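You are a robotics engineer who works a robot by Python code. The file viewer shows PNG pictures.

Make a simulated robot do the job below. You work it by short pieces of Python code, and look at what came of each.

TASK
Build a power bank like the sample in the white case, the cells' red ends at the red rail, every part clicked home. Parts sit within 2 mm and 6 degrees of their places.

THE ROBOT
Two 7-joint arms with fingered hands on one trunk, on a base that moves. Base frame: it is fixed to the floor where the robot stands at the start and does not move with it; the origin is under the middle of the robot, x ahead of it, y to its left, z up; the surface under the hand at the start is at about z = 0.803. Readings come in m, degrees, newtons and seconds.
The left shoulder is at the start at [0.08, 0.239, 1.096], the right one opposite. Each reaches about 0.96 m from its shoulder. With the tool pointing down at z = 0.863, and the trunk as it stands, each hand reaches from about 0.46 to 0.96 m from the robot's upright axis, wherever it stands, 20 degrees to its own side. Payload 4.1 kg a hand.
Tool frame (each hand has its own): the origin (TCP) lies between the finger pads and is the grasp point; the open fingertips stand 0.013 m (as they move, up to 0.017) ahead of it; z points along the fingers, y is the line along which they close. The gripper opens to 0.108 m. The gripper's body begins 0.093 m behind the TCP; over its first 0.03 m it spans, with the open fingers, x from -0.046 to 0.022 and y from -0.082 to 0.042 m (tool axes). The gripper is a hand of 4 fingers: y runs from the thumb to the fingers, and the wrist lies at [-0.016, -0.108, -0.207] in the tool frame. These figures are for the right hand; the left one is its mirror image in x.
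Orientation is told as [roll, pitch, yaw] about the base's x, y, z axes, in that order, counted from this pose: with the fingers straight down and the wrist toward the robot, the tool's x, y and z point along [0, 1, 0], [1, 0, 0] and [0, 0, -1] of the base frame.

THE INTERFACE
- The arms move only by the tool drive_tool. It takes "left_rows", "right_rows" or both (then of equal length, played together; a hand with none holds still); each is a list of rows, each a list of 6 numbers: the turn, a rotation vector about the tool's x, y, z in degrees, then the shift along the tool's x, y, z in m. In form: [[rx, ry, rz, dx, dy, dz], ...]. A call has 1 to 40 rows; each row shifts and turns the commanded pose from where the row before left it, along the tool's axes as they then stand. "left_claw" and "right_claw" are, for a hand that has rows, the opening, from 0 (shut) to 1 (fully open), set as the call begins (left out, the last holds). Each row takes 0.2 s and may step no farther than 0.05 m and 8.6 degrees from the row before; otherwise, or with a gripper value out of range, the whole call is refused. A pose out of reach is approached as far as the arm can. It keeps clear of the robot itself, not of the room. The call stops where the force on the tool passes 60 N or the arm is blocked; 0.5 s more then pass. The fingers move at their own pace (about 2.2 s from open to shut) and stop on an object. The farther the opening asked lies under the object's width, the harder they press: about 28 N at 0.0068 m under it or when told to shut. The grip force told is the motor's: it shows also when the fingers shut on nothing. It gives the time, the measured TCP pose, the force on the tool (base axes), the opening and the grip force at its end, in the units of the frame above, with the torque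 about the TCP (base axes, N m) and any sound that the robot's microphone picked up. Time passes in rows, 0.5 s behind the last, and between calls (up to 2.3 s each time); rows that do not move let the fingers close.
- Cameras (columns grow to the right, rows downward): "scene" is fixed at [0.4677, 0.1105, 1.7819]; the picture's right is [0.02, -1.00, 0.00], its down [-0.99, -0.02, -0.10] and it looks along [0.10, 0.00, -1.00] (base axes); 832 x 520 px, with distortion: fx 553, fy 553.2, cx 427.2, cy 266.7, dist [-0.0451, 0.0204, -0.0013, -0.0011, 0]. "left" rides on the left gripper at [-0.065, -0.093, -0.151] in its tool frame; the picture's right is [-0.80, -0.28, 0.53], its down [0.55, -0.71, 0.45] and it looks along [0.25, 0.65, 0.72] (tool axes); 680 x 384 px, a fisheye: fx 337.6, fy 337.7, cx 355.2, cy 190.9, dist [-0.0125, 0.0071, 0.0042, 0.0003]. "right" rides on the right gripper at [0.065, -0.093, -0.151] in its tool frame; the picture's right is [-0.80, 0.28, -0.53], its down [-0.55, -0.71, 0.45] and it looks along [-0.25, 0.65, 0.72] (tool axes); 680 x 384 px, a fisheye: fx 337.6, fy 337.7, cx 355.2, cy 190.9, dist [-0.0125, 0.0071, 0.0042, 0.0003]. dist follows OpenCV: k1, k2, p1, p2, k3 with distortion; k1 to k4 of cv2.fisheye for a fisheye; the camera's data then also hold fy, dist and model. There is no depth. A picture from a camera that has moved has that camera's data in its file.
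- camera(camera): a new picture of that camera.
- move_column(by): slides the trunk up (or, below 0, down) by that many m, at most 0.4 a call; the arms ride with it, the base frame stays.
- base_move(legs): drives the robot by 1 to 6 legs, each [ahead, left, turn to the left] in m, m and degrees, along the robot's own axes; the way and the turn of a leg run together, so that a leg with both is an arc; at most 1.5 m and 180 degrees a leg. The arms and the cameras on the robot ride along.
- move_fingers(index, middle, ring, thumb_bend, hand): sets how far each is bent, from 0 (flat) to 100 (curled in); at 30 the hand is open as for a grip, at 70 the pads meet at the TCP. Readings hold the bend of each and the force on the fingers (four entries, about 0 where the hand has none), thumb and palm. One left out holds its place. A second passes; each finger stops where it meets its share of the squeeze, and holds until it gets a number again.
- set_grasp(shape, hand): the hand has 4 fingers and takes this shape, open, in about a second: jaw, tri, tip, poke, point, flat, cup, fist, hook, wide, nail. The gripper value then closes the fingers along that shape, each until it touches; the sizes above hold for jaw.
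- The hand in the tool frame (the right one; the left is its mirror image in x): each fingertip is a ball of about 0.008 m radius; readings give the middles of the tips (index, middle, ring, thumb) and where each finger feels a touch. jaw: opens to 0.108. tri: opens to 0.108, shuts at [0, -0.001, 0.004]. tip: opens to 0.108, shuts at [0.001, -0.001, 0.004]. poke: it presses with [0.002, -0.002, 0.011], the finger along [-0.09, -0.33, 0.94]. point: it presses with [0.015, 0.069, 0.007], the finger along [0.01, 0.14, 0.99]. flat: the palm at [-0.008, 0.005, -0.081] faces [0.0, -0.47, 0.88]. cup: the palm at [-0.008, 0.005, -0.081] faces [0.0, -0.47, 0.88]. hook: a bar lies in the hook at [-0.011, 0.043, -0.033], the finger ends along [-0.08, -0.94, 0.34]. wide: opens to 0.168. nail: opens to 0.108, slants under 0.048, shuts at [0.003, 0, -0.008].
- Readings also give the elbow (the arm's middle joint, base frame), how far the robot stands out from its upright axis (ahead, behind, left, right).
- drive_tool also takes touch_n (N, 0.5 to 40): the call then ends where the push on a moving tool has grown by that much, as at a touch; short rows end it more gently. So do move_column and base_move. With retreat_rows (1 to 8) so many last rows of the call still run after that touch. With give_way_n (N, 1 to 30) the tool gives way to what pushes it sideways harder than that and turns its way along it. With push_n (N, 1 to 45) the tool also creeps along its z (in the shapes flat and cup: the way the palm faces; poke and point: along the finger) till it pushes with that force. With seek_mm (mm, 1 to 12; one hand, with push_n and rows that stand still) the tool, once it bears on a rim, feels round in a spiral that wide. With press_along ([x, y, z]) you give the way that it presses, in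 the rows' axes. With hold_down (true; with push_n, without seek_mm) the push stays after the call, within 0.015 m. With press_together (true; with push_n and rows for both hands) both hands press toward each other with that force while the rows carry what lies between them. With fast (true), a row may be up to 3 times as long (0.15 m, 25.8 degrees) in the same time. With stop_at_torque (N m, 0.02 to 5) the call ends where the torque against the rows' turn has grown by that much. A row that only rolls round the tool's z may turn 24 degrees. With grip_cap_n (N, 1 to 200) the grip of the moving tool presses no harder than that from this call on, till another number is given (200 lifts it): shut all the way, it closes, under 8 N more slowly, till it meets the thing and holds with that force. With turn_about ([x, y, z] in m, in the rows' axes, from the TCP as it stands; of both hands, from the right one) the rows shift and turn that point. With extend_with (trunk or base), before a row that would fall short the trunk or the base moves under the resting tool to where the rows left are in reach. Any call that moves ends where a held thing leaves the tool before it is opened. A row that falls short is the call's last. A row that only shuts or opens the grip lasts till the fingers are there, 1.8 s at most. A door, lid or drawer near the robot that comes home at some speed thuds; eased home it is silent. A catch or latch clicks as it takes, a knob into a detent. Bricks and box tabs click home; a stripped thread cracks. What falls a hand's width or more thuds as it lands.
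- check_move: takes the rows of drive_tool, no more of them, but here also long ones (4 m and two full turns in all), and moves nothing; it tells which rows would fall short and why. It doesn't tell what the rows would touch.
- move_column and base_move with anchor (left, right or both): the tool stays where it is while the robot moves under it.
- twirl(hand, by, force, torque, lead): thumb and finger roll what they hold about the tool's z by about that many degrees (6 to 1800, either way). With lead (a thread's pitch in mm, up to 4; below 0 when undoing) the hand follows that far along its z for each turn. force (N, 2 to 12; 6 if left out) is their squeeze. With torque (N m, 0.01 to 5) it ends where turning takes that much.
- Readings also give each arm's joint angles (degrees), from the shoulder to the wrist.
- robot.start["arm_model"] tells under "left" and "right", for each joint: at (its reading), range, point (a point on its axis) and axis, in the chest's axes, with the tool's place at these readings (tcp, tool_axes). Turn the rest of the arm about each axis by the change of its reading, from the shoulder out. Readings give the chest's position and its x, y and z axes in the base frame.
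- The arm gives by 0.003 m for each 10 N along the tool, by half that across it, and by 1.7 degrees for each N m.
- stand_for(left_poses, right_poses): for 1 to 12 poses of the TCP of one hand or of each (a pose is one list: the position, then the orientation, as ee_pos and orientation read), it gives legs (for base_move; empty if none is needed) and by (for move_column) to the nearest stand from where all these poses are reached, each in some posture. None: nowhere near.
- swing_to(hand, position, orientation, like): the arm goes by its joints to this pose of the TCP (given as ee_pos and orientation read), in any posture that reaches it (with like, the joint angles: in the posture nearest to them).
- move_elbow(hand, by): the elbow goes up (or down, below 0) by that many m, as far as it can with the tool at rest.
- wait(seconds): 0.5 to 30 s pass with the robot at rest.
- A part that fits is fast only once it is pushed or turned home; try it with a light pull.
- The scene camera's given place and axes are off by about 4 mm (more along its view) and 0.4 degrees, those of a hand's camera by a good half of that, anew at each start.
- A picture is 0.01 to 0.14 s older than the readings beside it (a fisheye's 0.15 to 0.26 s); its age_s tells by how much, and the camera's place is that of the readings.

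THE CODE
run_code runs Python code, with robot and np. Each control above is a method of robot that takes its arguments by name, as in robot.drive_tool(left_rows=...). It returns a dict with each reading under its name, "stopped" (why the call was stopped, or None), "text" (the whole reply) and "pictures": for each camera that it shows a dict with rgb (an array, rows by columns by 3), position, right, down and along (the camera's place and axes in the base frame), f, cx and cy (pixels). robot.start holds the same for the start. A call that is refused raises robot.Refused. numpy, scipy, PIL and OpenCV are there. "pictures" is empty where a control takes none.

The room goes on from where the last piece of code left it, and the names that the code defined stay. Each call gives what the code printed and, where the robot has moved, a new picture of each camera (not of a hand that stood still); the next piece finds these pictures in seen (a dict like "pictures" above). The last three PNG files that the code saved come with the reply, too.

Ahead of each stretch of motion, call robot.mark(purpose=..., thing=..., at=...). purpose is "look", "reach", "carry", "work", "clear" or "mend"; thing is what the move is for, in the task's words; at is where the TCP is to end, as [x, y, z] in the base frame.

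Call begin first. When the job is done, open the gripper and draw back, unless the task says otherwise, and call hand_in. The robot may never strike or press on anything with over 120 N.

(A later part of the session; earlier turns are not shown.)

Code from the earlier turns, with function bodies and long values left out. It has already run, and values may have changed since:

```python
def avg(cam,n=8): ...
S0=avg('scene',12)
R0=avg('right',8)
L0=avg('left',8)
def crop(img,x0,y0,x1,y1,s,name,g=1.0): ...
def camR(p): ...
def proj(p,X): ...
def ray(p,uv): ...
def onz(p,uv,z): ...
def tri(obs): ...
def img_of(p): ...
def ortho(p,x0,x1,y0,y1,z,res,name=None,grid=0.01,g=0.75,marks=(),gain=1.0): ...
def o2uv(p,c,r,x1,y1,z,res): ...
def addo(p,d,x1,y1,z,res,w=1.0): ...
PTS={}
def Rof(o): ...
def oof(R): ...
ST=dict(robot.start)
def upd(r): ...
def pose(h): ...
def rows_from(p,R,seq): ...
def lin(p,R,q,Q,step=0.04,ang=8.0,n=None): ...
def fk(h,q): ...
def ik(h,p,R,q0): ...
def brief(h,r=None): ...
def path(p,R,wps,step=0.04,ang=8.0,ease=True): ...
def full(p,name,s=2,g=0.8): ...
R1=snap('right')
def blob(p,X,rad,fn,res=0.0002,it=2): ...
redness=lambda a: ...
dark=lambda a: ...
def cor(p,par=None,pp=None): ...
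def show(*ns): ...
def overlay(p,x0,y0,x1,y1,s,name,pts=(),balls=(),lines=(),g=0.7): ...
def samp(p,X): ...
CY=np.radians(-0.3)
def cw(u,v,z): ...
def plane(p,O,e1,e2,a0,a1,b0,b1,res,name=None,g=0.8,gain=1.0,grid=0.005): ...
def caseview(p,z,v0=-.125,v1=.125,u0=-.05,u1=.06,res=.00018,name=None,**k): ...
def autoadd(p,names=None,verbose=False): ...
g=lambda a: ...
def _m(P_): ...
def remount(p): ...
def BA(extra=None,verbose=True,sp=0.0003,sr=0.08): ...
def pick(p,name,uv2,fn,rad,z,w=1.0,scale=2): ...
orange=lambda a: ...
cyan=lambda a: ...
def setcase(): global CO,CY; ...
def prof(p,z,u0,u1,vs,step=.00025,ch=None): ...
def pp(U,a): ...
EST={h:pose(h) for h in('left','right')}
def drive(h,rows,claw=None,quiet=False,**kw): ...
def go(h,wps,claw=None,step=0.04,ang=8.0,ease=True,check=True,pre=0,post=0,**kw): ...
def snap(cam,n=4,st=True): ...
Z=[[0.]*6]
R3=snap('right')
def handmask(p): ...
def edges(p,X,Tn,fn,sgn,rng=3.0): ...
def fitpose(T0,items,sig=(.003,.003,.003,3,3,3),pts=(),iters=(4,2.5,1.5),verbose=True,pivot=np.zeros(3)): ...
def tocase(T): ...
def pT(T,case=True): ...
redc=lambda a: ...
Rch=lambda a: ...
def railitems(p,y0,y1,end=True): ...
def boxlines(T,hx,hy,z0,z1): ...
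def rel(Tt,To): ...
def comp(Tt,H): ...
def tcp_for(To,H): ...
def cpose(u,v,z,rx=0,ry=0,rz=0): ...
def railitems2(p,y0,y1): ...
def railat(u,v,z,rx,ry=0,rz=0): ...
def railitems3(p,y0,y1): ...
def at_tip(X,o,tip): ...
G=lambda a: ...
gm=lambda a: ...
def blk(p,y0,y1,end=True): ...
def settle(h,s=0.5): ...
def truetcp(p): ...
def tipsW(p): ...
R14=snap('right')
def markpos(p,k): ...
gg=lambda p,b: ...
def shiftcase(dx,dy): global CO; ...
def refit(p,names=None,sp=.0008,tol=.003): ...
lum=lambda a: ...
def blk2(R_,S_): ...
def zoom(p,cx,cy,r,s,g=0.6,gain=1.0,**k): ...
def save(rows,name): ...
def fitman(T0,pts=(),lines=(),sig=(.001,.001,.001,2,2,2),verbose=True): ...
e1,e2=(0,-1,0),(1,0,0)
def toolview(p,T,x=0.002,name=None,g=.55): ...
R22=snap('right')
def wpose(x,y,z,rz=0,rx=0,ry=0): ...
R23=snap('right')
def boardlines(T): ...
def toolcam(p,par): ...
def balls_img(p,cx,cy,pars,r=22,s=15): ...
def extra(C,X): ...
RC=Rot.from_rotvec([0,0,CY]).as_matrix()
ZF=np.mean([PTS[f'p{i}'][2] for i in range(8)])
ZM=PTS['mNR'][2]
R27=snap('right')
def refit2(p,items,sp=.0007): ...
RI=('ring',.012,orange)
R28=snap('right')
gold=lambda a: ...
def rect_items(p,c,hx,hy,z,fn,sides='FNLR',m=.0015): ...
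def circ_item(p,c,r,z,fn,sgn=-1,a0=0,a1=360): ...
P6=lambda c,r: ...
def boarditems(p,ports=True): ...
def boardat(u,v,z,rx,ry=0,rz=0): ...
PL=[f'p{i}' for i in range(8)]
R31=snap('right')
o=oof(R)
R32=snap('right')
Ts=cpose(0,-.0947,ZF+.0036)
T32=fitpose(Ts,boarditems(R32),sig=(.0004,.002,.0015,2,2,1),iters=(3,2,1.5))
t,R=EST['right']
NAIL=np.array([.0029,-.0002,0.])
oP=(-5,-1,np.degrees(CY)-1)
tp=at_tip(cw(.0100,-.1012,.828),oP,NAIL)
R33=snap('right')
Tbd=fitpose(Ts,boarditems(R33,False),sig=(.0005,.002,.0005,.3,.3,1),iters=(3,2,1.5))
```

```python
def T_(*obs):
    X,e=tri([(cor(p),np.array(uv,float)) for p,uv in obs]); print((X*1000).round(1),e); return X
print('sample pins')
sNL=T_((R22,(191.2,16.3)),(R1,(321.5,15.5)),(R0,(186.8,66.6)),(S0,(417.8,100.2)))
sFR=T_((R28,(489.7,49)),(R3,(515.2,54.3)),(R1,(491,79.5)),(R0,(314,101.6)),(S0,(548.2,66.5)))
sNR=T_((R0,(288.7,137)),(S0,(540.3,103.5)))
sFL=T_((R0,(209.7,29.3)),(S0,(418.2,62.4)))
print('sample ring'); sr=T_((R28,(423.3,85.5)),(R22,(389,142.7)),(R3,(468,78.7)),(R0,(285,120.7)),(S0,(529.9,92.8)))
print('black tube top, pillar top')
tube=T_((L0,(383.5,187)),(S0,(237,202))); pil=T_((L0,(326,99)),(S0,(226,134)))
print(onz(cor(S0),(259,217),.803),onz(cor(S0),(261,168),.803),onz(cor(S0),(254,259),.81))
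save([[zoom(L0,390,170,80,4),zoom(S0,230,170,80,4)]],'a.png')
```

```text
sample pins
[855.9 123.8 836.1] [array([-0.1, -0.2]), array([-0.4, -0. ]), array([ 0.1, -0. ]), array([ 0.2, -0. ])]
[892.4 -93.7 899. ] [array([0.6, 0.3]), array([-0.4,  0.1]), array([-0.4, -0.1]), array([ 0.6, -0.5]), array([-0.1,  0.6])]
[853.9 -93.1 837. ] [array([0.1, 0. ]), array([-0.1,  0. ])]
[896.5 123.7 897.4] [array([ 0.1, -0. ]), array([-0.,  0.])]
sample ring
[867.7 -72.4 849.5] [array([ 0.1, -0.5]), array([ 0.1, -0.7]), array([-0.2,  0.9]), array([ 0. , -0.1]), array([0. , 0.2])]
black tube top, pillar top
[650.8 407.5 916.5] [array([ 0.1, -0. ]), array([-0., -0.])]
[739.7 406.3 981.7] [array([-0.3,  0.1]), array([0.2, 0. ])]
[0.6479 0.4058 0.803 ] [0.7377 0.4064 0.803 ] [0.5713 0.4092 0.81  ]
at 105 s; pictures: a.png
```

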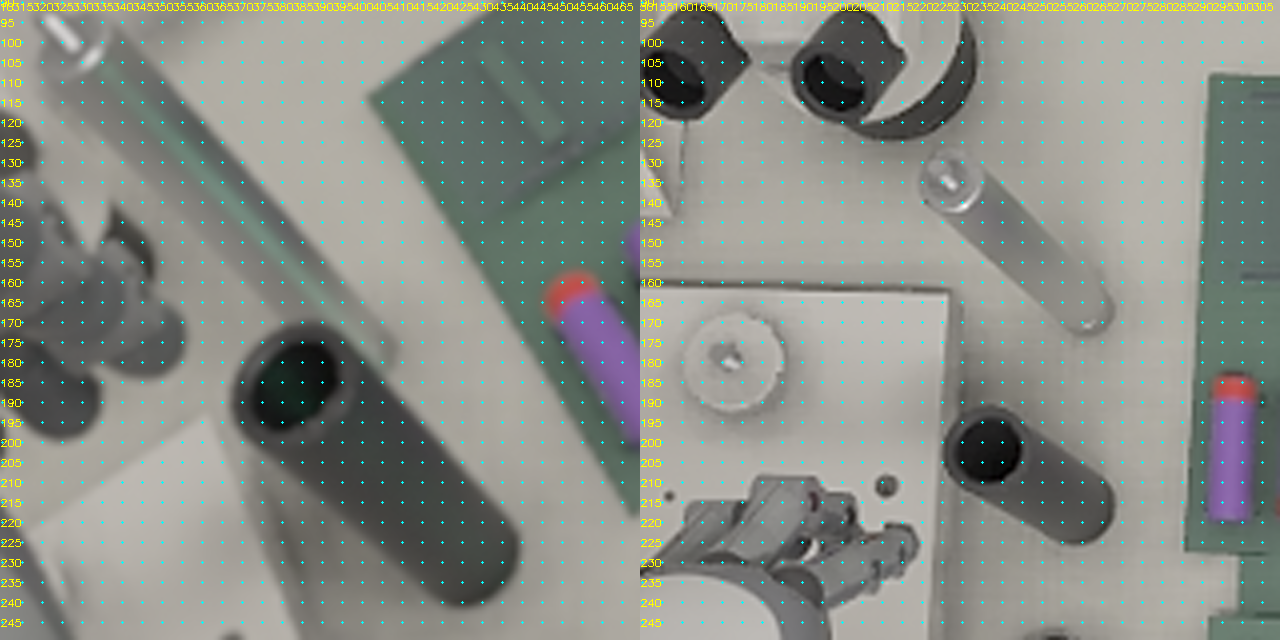

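```python
def sync(p,load=True):
    h=p['cam']; t,R=truetcp(p)
    if load: t=t-np.array([0,0,max(0,ST[h+'_ft_force'][2]-1.0)*.0003])
    EST[h]=(t,R)
sync(R33); t,R=EST['right']
TG=wpose(.7942,.0159,ZM+.0135,0.7)      # origin: middle of the gauge's top
og=np.array([0,0,0.7-2.3]); midN=np.array([.0008,-.0008,.0007])
gG=at_tip(TG[0]-[0,0,.0036],og,midN); print(gG)
robot.mark(purpose='reach',thing='gauge',at=[float(a) for a in gG])
r=go('right',[(t+[0,0,.022],oof(R)),(t+[.04,.003,.042],og),(gG+[-.02,0,.032],og),(gG+[0,0,.016],og)],claw=0.34,step=0.04)
r=go('right',[(gG,og)],step=0.007)
r=drive('right',Z,claw=0,grip_cap_n=5)
R34=snap('right'); brief('right'); print(R34['tips'])
refit2(R34,[RI,('yel',.012,lambda a:a[...,0])]) if False else None
print([TG[1].T@(x-TG[0])*1000 for x in tipsW(R34)[[0,3]]])
overlay(R34,280,180,420,340,8,'a.png',lines=boxlines(TG,.014,.00775,-.0135,0),g=.55)
```

```text
[0.795  0.0151 0.8137]
t=107.1 right pos [793.3  14.5 826.8] ori [-0.2, 0.4, -1.3] F [-0.3, -0.9, 0.5] T [-0.01, 0.01, 0.02] w 0.0365 grip 0.2 ff [0.1, 0.1, 0.1, 0.1, 0.0, 0.1] stopped None
   | right joints allow a turn about the tool's z of: [50.0, -30.0]
t=108.2 right pos [794.   15.4 811.4] ori [-0.2, 0.2, -1.3] F [-0.2, -0.9, 0.2] T [0.03, 0.03, 0.01] w 0.0365 grip 0.1 ff [0.0, 0.0, 0.0, 0.0, 0.0, 0.0] stopped None
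   | right joints allow a turn about the tool's z of: [50.0, -30.0]
t=109.3 right pos [794.2  15.4 811.6] ori [-0.2, 0.2, -1.3] F [-0.4, -0.1, 1.3] T [0.02, 0.01, -0.03] w 0.024 grip 5.3 ff [3.5, 0.1, 0.0, 0.0, 3.7, 0.1] stopped None
   | right joints allow a turn about the tool's z of: [50.0, -30.0]
t=109.8 right pos [794.8  15.7 812.9] ori [-0.2, 0.2, -1.3] F [-0.4, -0.4, 1.3] T [0.0, 0.02, 0.02] w 0.0214 grip 5.4 ff [4.3, 0.0, 0.1, 0.1, 4.6, 0.0] stopped None
[[ 0.0017  0.0193 -0.0058]
 [-0.009  -0.0045 -0.0594]
 [-0.0268 -0.0067 -0.0672]
 [ 0.0004 -0.0192 -0.0092]]
[array([19.9659,  0.8376,  2.0475]), array([-18.5435,   0.8935,   5.5864])]
at 110 s; pictures: scene, right, a.png
```

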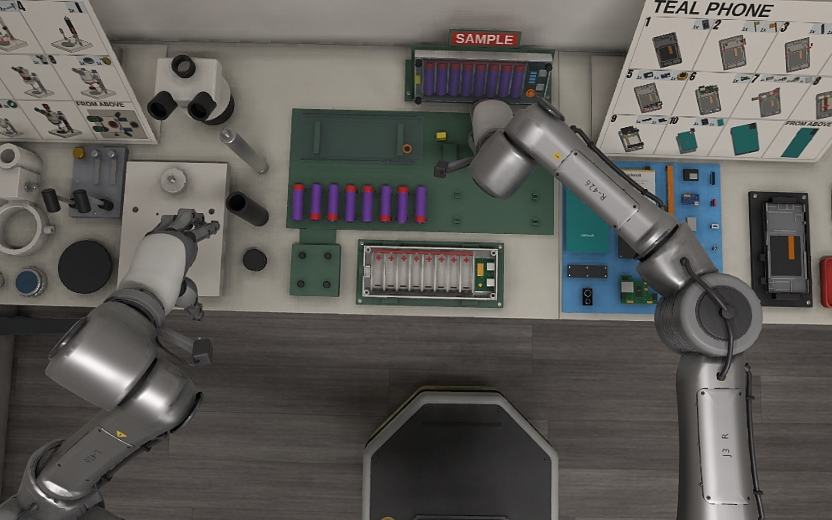

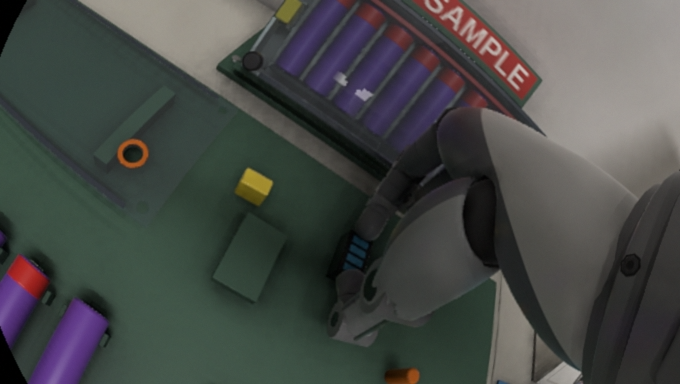

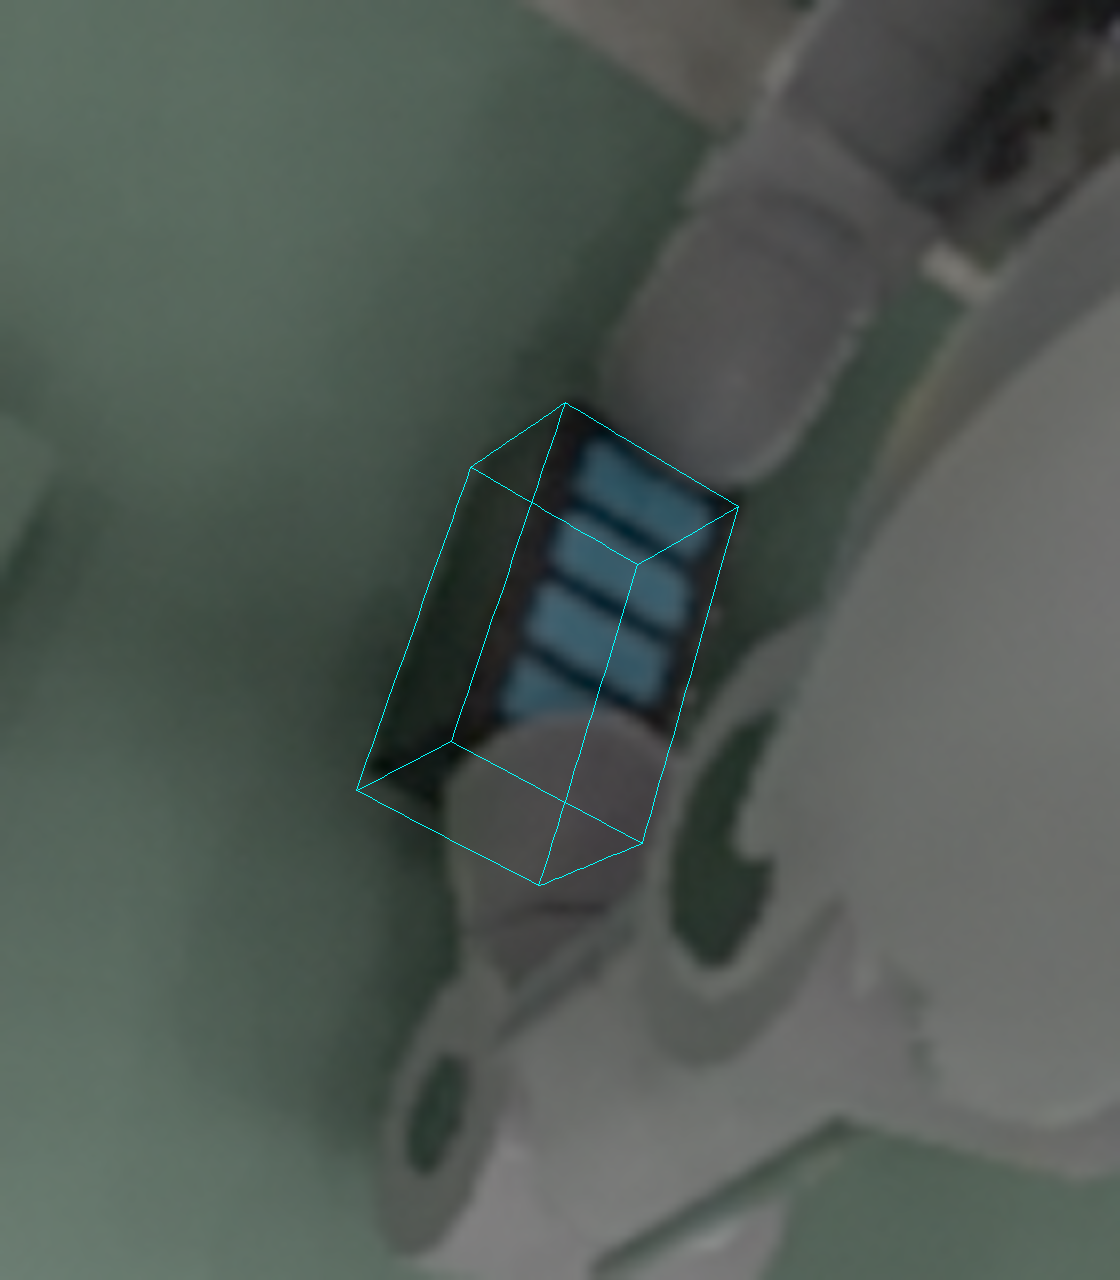

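```python
HG=rel(R34['tcp'],TG); EST['right']=(0.5*(EST['right'][0]+R34['tcp'][0]),EST['right'][1])
TGs=(Tbd[0]+Tbd[1]@[.0094,.0075,.0137],RC)
t,o=tcp_for((TGs[0]+[0,0,.008],RC),HG); print(t,o)
robot.mark(purpose='carry',thing='gauge',at=[float(a) for a in t-[0,0,.008]])
p0,R=EST['right']
r=go('right',[(p0+[0,0,.016],oof(R)),(p0+[-.03,0,.04],o),(t+[.03,0,.022],o),(t+[0,0,.013],o),(t,o)],step=0.028)
R35=snap('right'); brief('right'); print(R35['tips']); refit(R35,PL+['hFL','hNL'])
Tg=comp(truetcp(R35),HG); pT(Tg)
overlay(R35,280,180,420,340,8,'a.png',lines=boxlines(Tg,.014,.00775,-.0135,0),g=.55)
```

```text
[0.561  0.0103 0.8312] [-0.2     0.2    -2.6037]
t=112.7 right pos [559.3   9.1 828.1] ori [-0.2, 0.6, -2.2] F [-0.6, 0.3, -0.1] T [-0.01, 0.01, -0.03] w 0.0215 grip 5.2 ff [4.0, 0.0, 0.0, 0.0, 3.6, 0.0] stopped None
   | right joints allow a turn about the tool's z of: [280.0, -60.0]
t=113.2 right pos [559.3   9.2 828. ] ori [-0.2, 0.7, -2.2] F [0.3, 0.7, 0.8] T [0.02, -0.03, -0.02] w 0.0214 grip 5.1 ff [3.9, 0.0, 0.0, 0.0, 3.7, 0.1] stopped None
[[ 0.0022  0.0179 -0.0074]
 [-0.0098 -0.0032 -0.0605]
 [-0.0278 -0.0051 -0.0695]
 [ 0.0004 -0.0192 -0.0092]]
  refit 9 [ 0.02 -0.01 -0.02] [1.31 0.82 0.71] rms 0.05
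  uvz [  9.14 -88.18 832.4 ] rot [0.04 0.49 0.39]
at 113 s; pictures: scene, right, a.png
```

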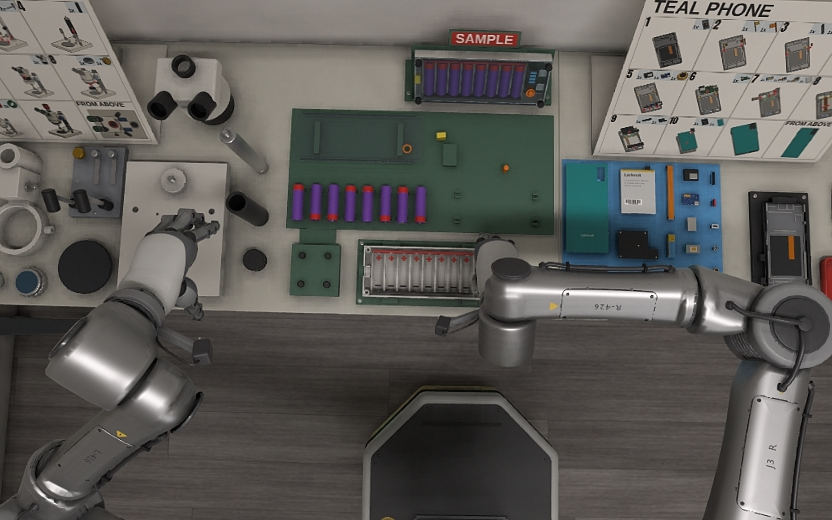

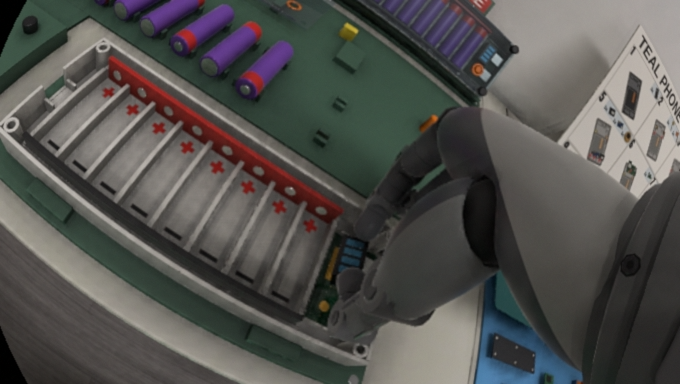

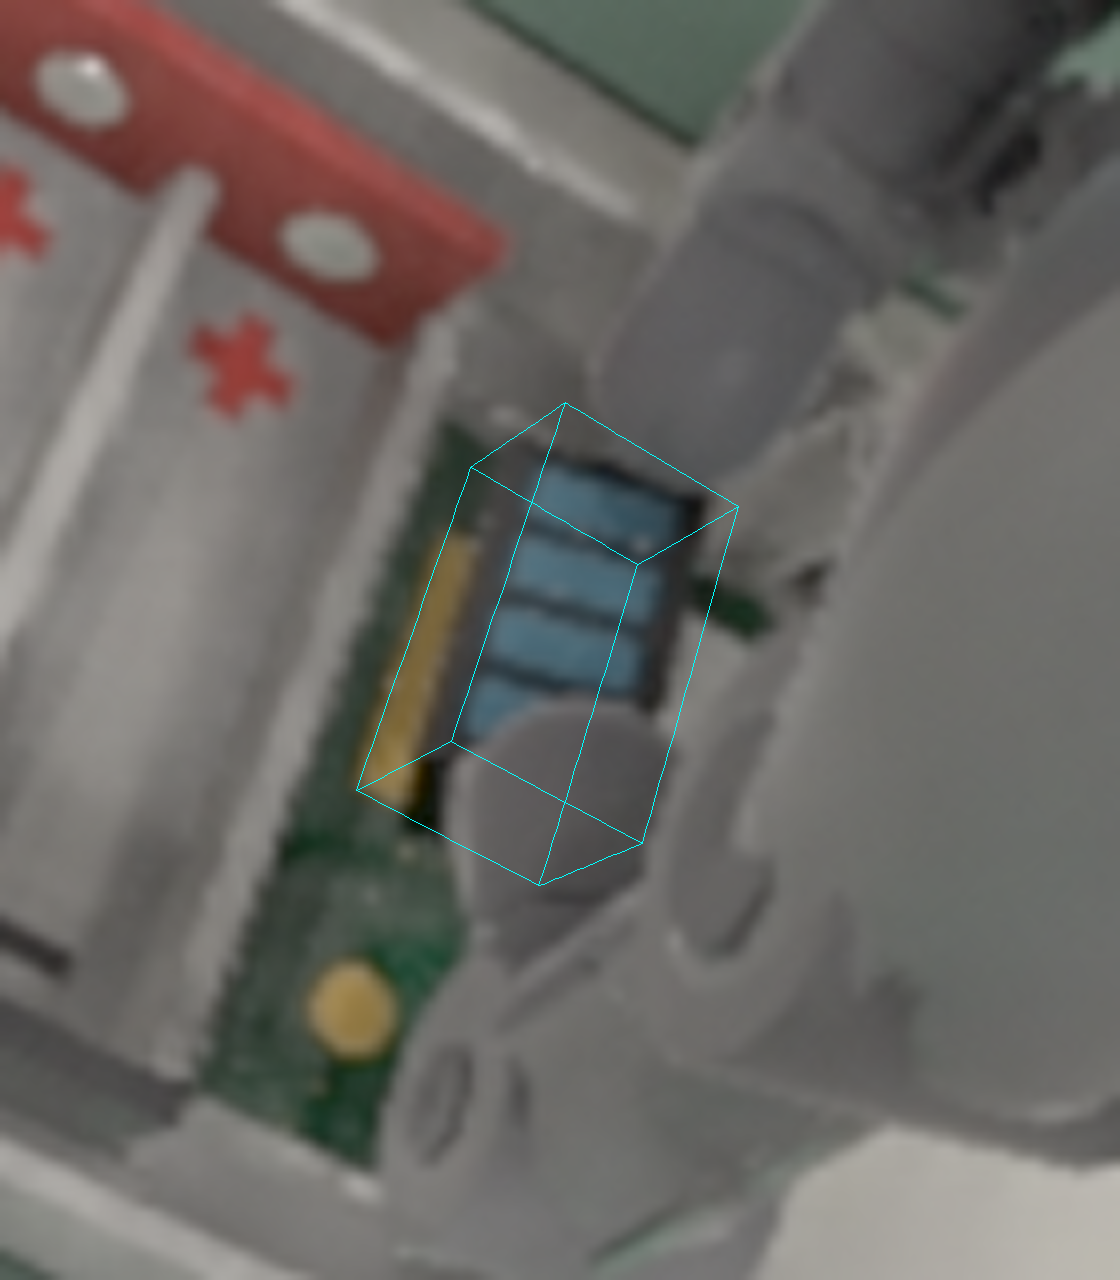

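```python
blue=lambda a:a[...,2]
def gaugeitems(p,bars=(9,3,-3)):
    it=[]
    for b in bars: it+=rect_items(p,(b*.001,0),.0024,.0053,.0008,blue,'FN',m=.001)+[(p,(b*.001-.0015,s*.0053,.0008),(b*.001+.0015,s*.0053,.0008),(0,s,0),blue,-1) for s in(1,-1)]
    return it
Tt=fitpose(TG,gaugeitems(R28,(9,3,-3,-9))+gaugeitems(R22,(9,3,-3,-9))+gaugeitems(R23,(9,3,-3,-9)),sig=(.001,.001,.001,.1,.1,2),iters=(2,1.5)); pT(Tt,False)
P8=lambda c,r:(280+(c+.5)/8-.5,180+(r+.5)/8-.5)
mp=[((.0114,.0053,.0008),(538,458)),((.0114,-.0053,.0008),(685,503)),((.006,.0053,.0008),(522,522)),((.006,-.0053,.0008),(668,568)),((0,.0053,.0008),(500,593)),((0,-.0053,.0008),(652,633)),((-.006,.0053,.0008),(475,662)),((-.006,-.0053,.0008),(637,700)),((.014,-.00775,0),(704,495))]
T35=fitman(Tg,[(R35,X,P8(*uv),.6) for X,uv in mp],sig=(.0006,.003,.002,30,4,4)); pT(T35)
T35=fitpose(T35,gaugeitems(R35),sig=(.0005,.002,.001,8,2,2),iters=(1.5,1.2)); pT(T35); print([T35[1].T@(x-T35[0])*1000 for x in tipsW(R35)[[0,3]]],[tocase((x,RC))[0]*1000 for x in tipsW(R35)[[0,3]]])
overlay(R35,300,210,390,310,13,'a.png',lines=boxlines(T35,.014,.00775,-.0135,0),g=.5)
```

```text
resid ['5:0.32/0.04', '5:0.46/0.05', '4:0.17/0.08', '4:0.33/0.04', '5:0.74/0.05', '5:0.50/0.00', '4:0.24/0.05', '4:0.23/0.04', '5:0.68/0.04', '5:0.48/0.07', '4:0.31/0.04', '4:0.24/0.13', '5:0.66/0.05', '5:0.10/0.11', '4:0.17/0.12', '4:0.38/0.09', '5:0.50/0.07', '5:0.30/0.06', '4:0.22/0.04', '4:0.15/0.09', '5:0.84/0.05', '5:0.36/0.08', '4:0.24/0.05', '4:0.18/0.08', '5:0.84/0.05', '5:0.36/0.05', '4:0.24/0.05', '4:0.24/0.04', '5:0.78/0.04', '5:0.08/0.04', '4:0.35/0.04', '4:0.17/0.05', '5:-0.00/0.06', '5:0.78/0.04', '4:0.35/0.09', '4:0.25/0.05', '5:0.32/0.04', '5:0.78/0.07', '4:0.37/0.04', '4:0.36/0.05', '5:0.28/0.04', '5:0.82/0.04', '4:0.33/0.05', '4:0.41/0.12',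 '5:0.24/0.08', '5:0.58/0.08', '4:0.40/0.08', '4:0.42/0.00']
  xyz [794.18  15.98 816.9 ] rot [-0.01  0.03 -0.49]
  res/sd [-0.3  0.7 -1.3  0.3 -0.3 -0.2 -0.6 -0.7  0.4 -0.7 -0.6  0.1  1.6 -0.3 -0.9  1.1  2.2 -0.7] sd [0.51 0.41 0.87 2.36 1.49 0.84]
  uvz [  8.89 -86.77 830.88] rot [-21.06   5.96   1.16]
  resid ['5:0.05/0.14', '5:0.54/0.10', '4:0.45/0.13', '3:0.34/0.09', '5:0.50/0.19', '5:0.38/0.15', '4:0.45/0.04', '4:0.53/0.09', '5:0.74/0.19', '5:0.35/0.36', '4:0.32/0.07', '4:0.51/0.04']
  uvz [  9.35 -87.04 830.  ] rot [-21.85   6.57   0.17]
[array([17.606 , -2.6601,  7.5075]), array([-19.5215,  -2.5084,   5.4061])] [array([ 27.7498, -86.664 , 835.8904]), array([ -9.3615, -87.4138, 838.1445])]
at 113 s; pictures: a.png
```

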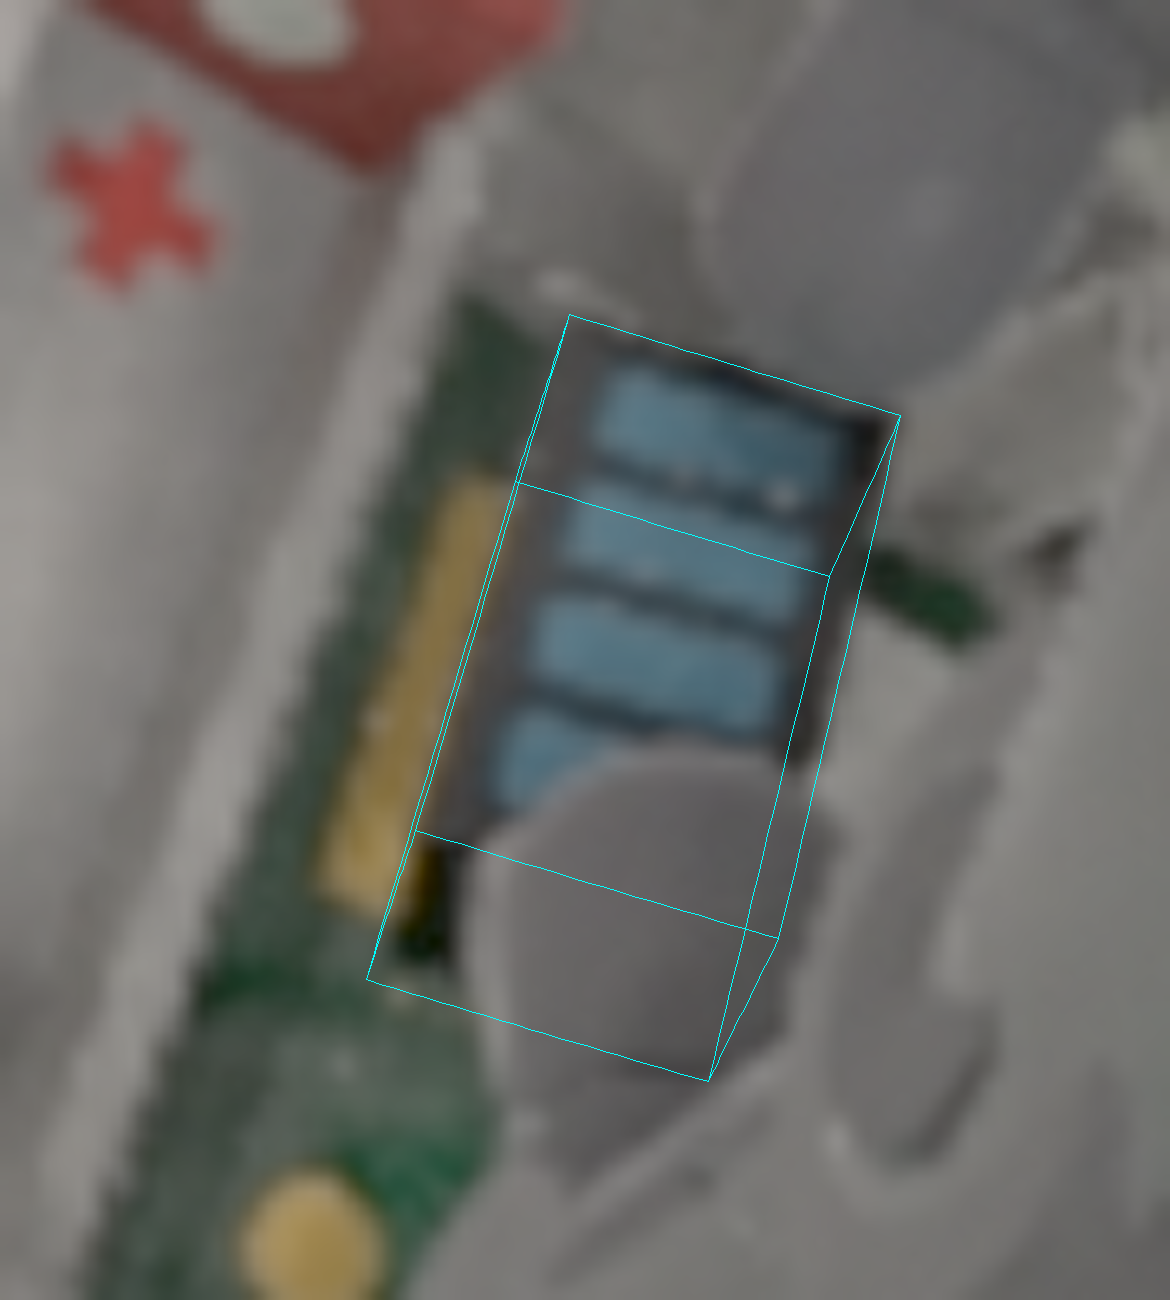

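```python
sync(R35); HG=rel(truetcp(R35),T35); t0,R0h=EST['right']
t,o=tcp_for(cpose(.0094,-.0875,TGs[0][2]+.005,-2,1,0),HG); print(t,o)
r=go('right',[(t0+[0,.002,.003],oof(R0h)),(t,o)],step=0.004,ang=6)
R36=snap('right'); brief('right'); refit(R36,PL+['hFL','hNL'])
Tg=comp(truetcp(R36),HG); pT(Tg)
T36=fitpose(Tg,gaugeitems(R36),sig=(.0005,.001,.001,8,3,2),iters=(3,2,1.5,1.2),pivot=np.array([0,-.001,-.003])); pT(T36)
overlay(R36,300,210,390,310,13,'a.png',lines=boxlines(T36,.014,.00775,-.0135,0),g=.5)
```

```text
[0.5608 0.0101 0.8302] [19.8851 -3.9181 -4.2806]
t=114.7 right pos [558.6   9.3 831.4] ori [19.6, -4.0, -4.4] F [-0.3, -0.5, 1.0] T [-0.01, 0.04, 0.01] w 0.0214 grip 4.5 ff [3.6, 0.0, 0.1, 0.0, 3.6, 0.1] stopped None
   | right joints allow a turn about the tool's z of: [320.0, -180.0]
t=115.2 right pos [558.8   9.4 831.5] ori [19.6, -4.1, -4.4] F [0.1, -0.4, 0.3] T [-0.04, -0.01, -0.01] w 0.0214 grip 5.5 ff [3.7, 0.0, 0.1, 0.0, 3.6, 0.1] stopped None
  refit 10 [-0.02  0.   -0.02] [1.88 0.85 0.35] rms 0.15
  uvz [  9.3  -87.3  833.47] rot [-2.31  0.84 -0.16]
  resid ['5:0.00/0.11', '5:0.64/0.08', '4:0.30/0.07', '4:0.25/0.17', '5:0.46/0.14', '5:0.34/0.12', '4:0.32/0.04', '4:0.38/0.16', '5:0.80/0.15', '5:0.22/0.26', '4:0.40/0.12', '4:0.45/0.11']
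  uvz [  9.59 -87.31 832.97] rot [-3.87  0.58 -0.24]
at 115 s; pictures: scene, right, a.png
```

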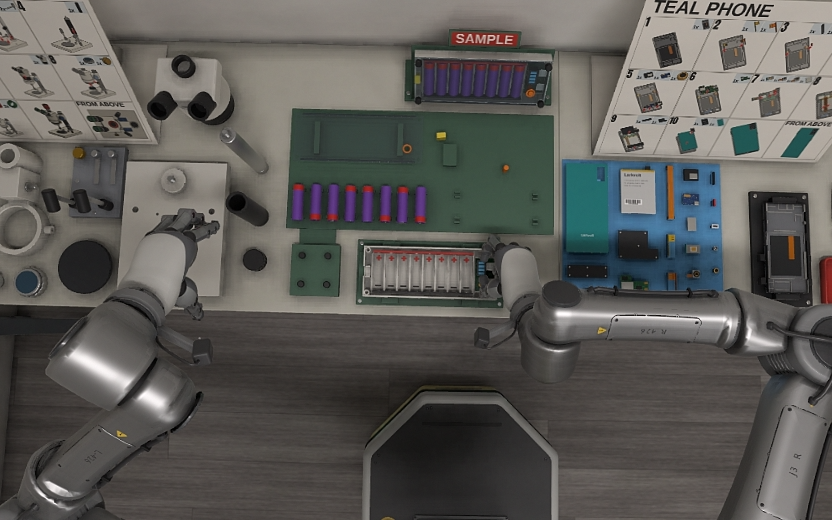

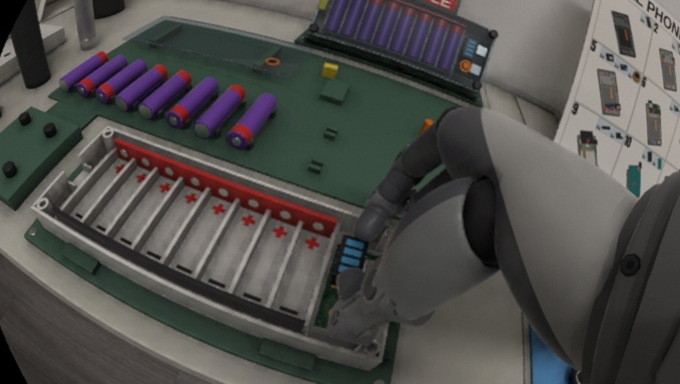

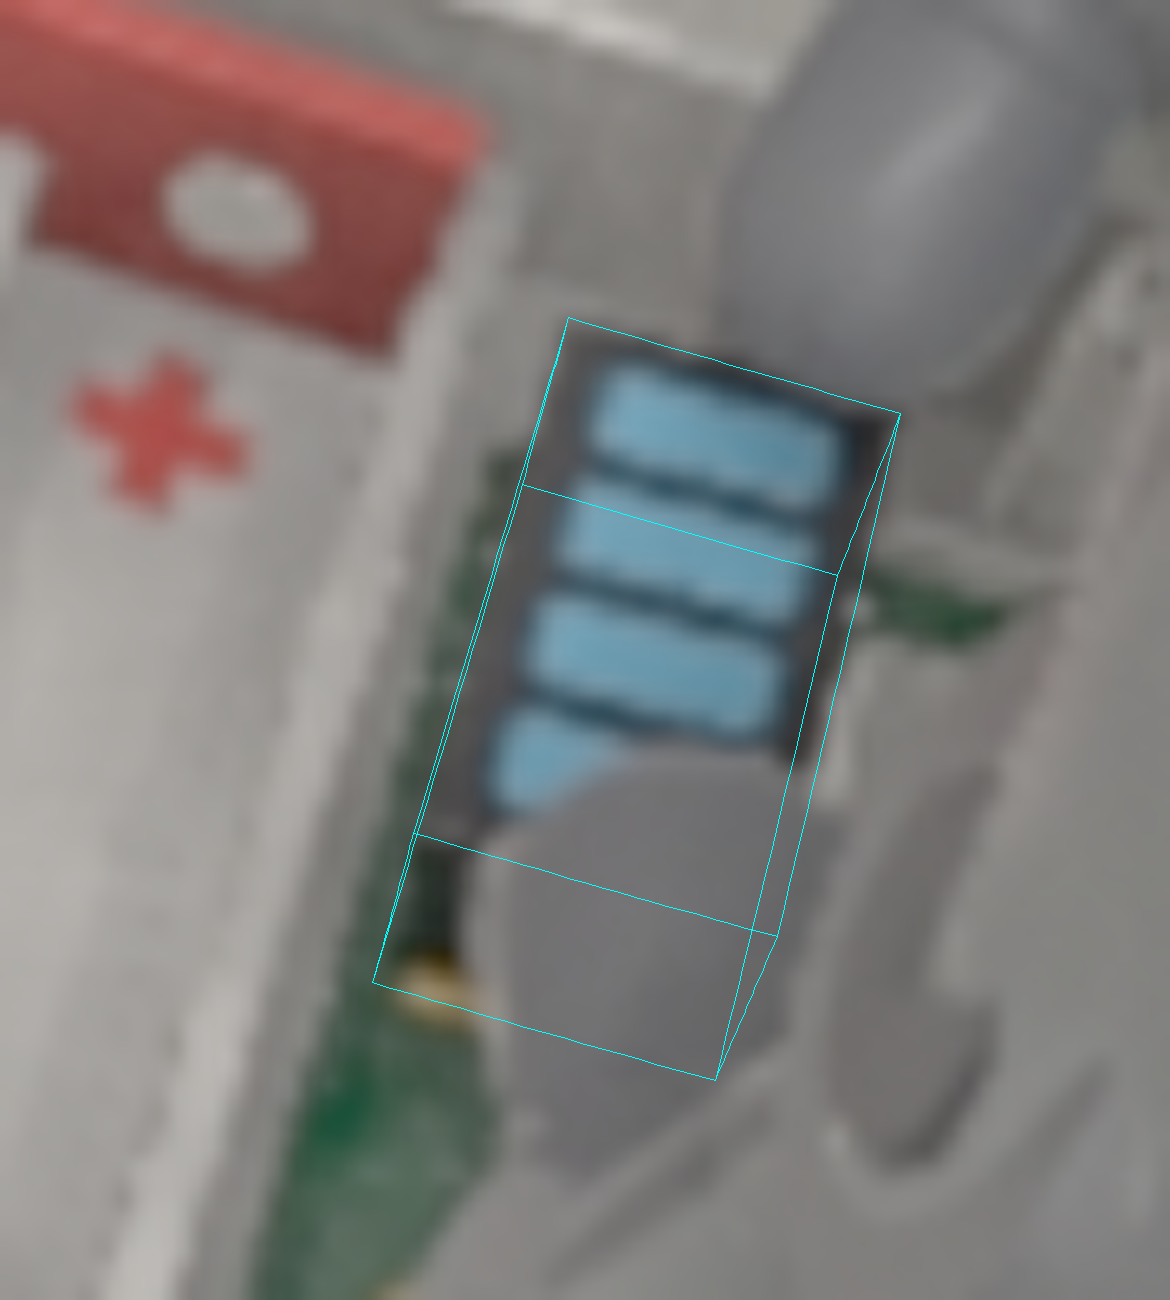

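```python
sync(R36); T36b=cpose(.0096,-.0873,.8330,-5.5,.6,-.24); HG=rel(truetcp(R36),T36b)
t,o=tcp_for(cpose(.0094,-.0877,TGs[0][2]+.003,-0.5,0,0),HG); print(t,o)
r=go('right',[(t,o)],step=0.003,ang=3,ease=False)
r=go('right',[(t-[0,0,.007],o)],step=0.0012,ease=False,touch_n=3.5)
R37=snap('right'); brief('right'); refit(R37,PL[2:]+['hFL','hNL'])
Tg=comp(truetcp(R37),HG); pT(Tg)
T37=fitpose(Tg,gaugeitems(R37),sig=(.0005,.001,.001,8,3,2),iters=(3,2,1.5,1.2),pivot=np.array([0,-.001,-.003])); pT(T37)
overlay(R37,300,210,390,310,13,'a.png',lines=boxlines(TGs,.014,.00775,-.0135,0),g=.5)
```

```text
[0.5605 0.01   0.8286] [24.6267 -4.3688 -4.5783]
t=116.0 right pos [559.4   8.3 828.6] ori [24.5, -4.4, -4.7] F [-0.4, 0.0, -0.2] T [0.0, -0.01, -0.01] w 0.0177 grip 5.1 ff [4.5, 0.1, 0.0, 0.1, 4.6, 0.0] stopped None
   | right joints allow a turn about the tool's z of: [320.0, -180.0]
t=117.5 right pos [559.9   9.2 826. ] ori [24.5, -4.3, -4.7] F [-0.1, -0.3, -0.7] T [0.03, 0.07, -0.03] w 0.0177 grip 4.9 ff [4.4, 0.0, 0.0, 0.0, 5.6, 0.0] stopped stopped in row 5 (right hand): the force on the tool changed by as much as was asked; the commanded pose now lies on the row's line, as far along as the tool got
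   | right joints allow a turn about the tool's z of: [330.0, -180.0]
   | heard: snap
   | stopped in row 5 (right hand): the force on the tool changed by as much as was asked; the commanded pose now lies on the row's line, as far along as the tool got
t=118.0 right pos [559.8   9.7 826. ] ori [24.5, -4.3, -4.7] F [0.0, -1.4, 0.0] T [-0.02, 0.04, 0.0] w 0.0177 grip 5.2 ff [4.4, 0.0, 0.0, 0.0, 5.8, 0.0] stopped None
  refit 8 [ 0.01  0.04 -0.24] [ 0.4   0.1  -0.27] rms 0.12
  uvz [  9.11 -87.85 826.95] rot [-0.61  0.11 -0.37]
  resid ['5:0.04/0.13', '5:0.61/0.06', '4:0.32/0.10', '4:0.25/0.09', '5:0.48/0.05', '5:0.33/0.04', '4:0.32/0.04', '4:0.37/0.19', '5:0.75/0.10', '5:0.22/0.19', '4:0.28/0.00', '4:0.34/0.11']
  uvz [  9.32 -87.87 825.74] rot [-0.14  1.34 -1.05]
at 118 s; pictures: scene, right, a.png
```

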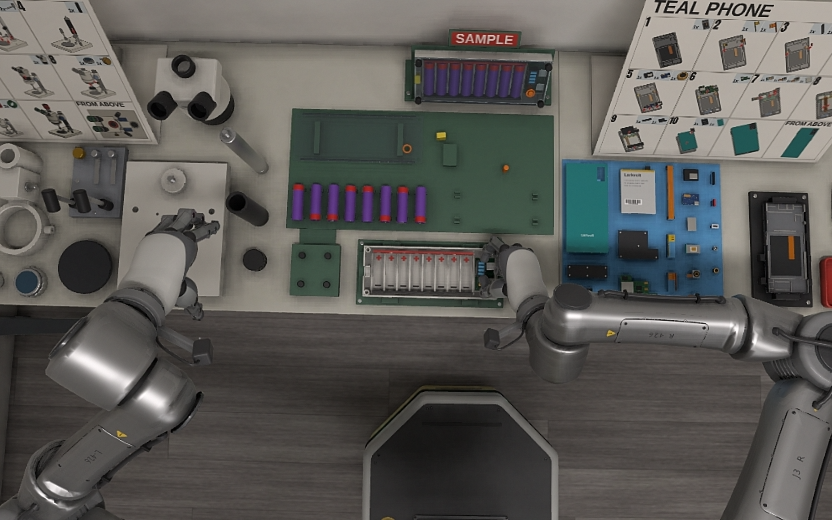

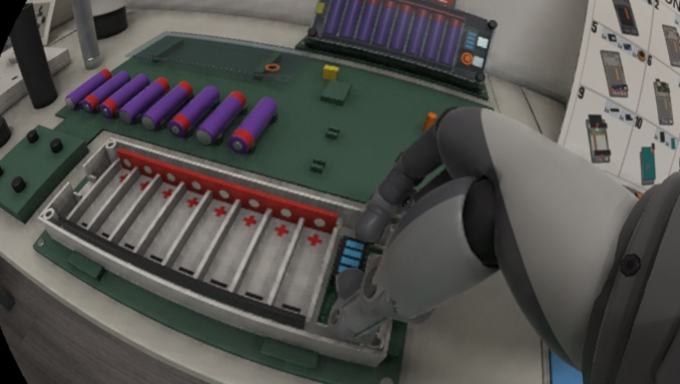

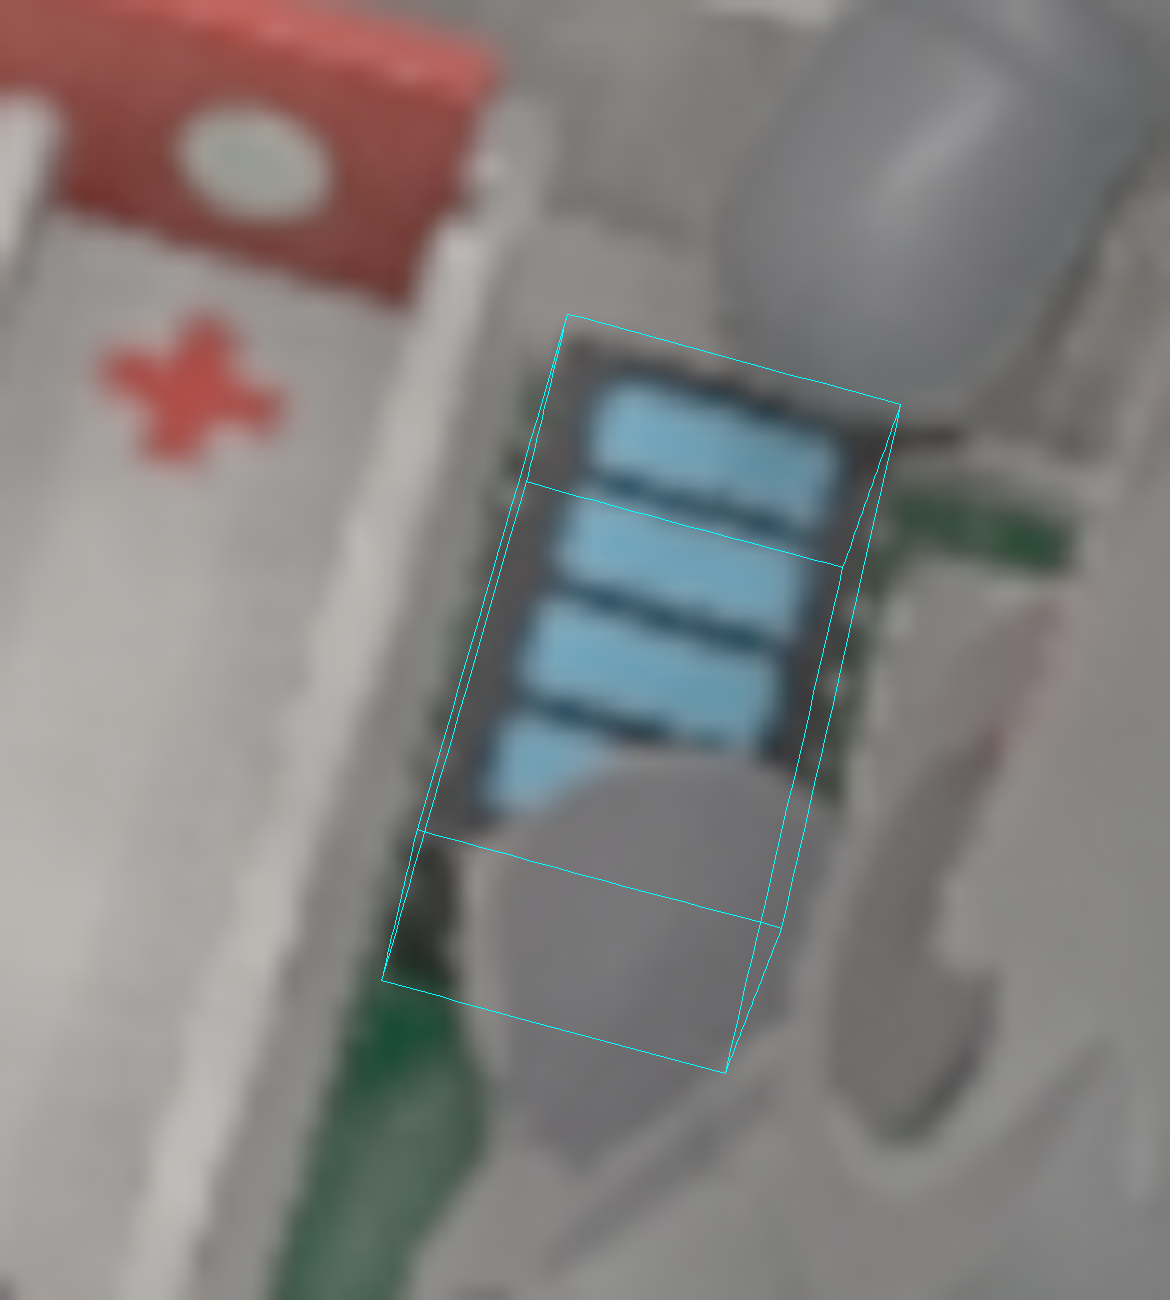

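```python
sync(R37); t,R=EST['right']
robot.mark(purpose='clear',thing='gauge',at=[float(a) for a in t+[0,0,.02]])
r=drive('right',Z,claw=0.32)
ob=np.array([0,0,-65.]); midC=np.array([.0021,-.0006,-.0083])
BTN=np.array([.7405,-.0333,.8248])
gb=at_tip(BTN-[0,0,.0027],ob,midC); print(gb)
robot.mark(purpose='reach',thing='button',at=[float(a) for a in gb])
r=go('right',[(t+[0,0,.02],oof(R)),(t+[.05,-.01,.04],(14,-2,-22)),(gb+[-.015,0,.03],ob),(gb+[0,0,.018],ob)],claw=0.2,step=0.04)
R38=snap('right'); brief('right'); print(R38['tips'],EST['right'][0])
overlay(R38,0,0,680,384,2,'b.png',pts=list(PTS.values()))
overlay(R38,290,200,410,330,9,'a.png',pts=[BTN,BTN-[0,0,.0217]],g=.55)
```

```text
t=119.4 right pos [560.    9.2 825.7] ori [24.5, -4.3, -4.6] F [0.7, 0.7, 0.3] T [0.03, 0.06, 0.02] w 0.0362 grip 0.0 ff [0.0, 0.0, 0.0, 0.0, 1.0, 0.1] stopped None
   | right joints allow a turn about the tool's z of: [330.0, -180.0]
[ 0.7389 -0.0347  0.8138]
t=122.3 right pos [739.  -35.5 832.9] ori [-0.1, 0.1, -64.8] F [0.0, -0.3, 0.3] T [0.01, 0.04, 0.0] w 0.0206 grip 0.0 ff [0.0, 0.0, 0.0, 0.0, 0.1, 0.1] stopped None
   | right joints allow a turn about the tool's z of: [30.0, -100.0]
t=122.8 right pos [739.  -35.5 833.1] ori [0.0, 0.2, -64.7] F [-0.2, 0.1, -1.0] T [0.0, 0.0, 0.01] w 0.0206 grip 0.0 ff [0.0, 0.0, 0.1, 0.0, 0.0, 0.1] stopped None
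[[ 0.0017  0.0186 -0.0077]
 [-0.01   -0.0037 -0.0506]
 [-0.0271 -0.0081 -0.06  ]
 [ 0.0002 -0.0194 -0.0086]] [ 0.7389 -0.0347  0.8318]
at 123 s; pictures: scene, right, b.png, a.png
```

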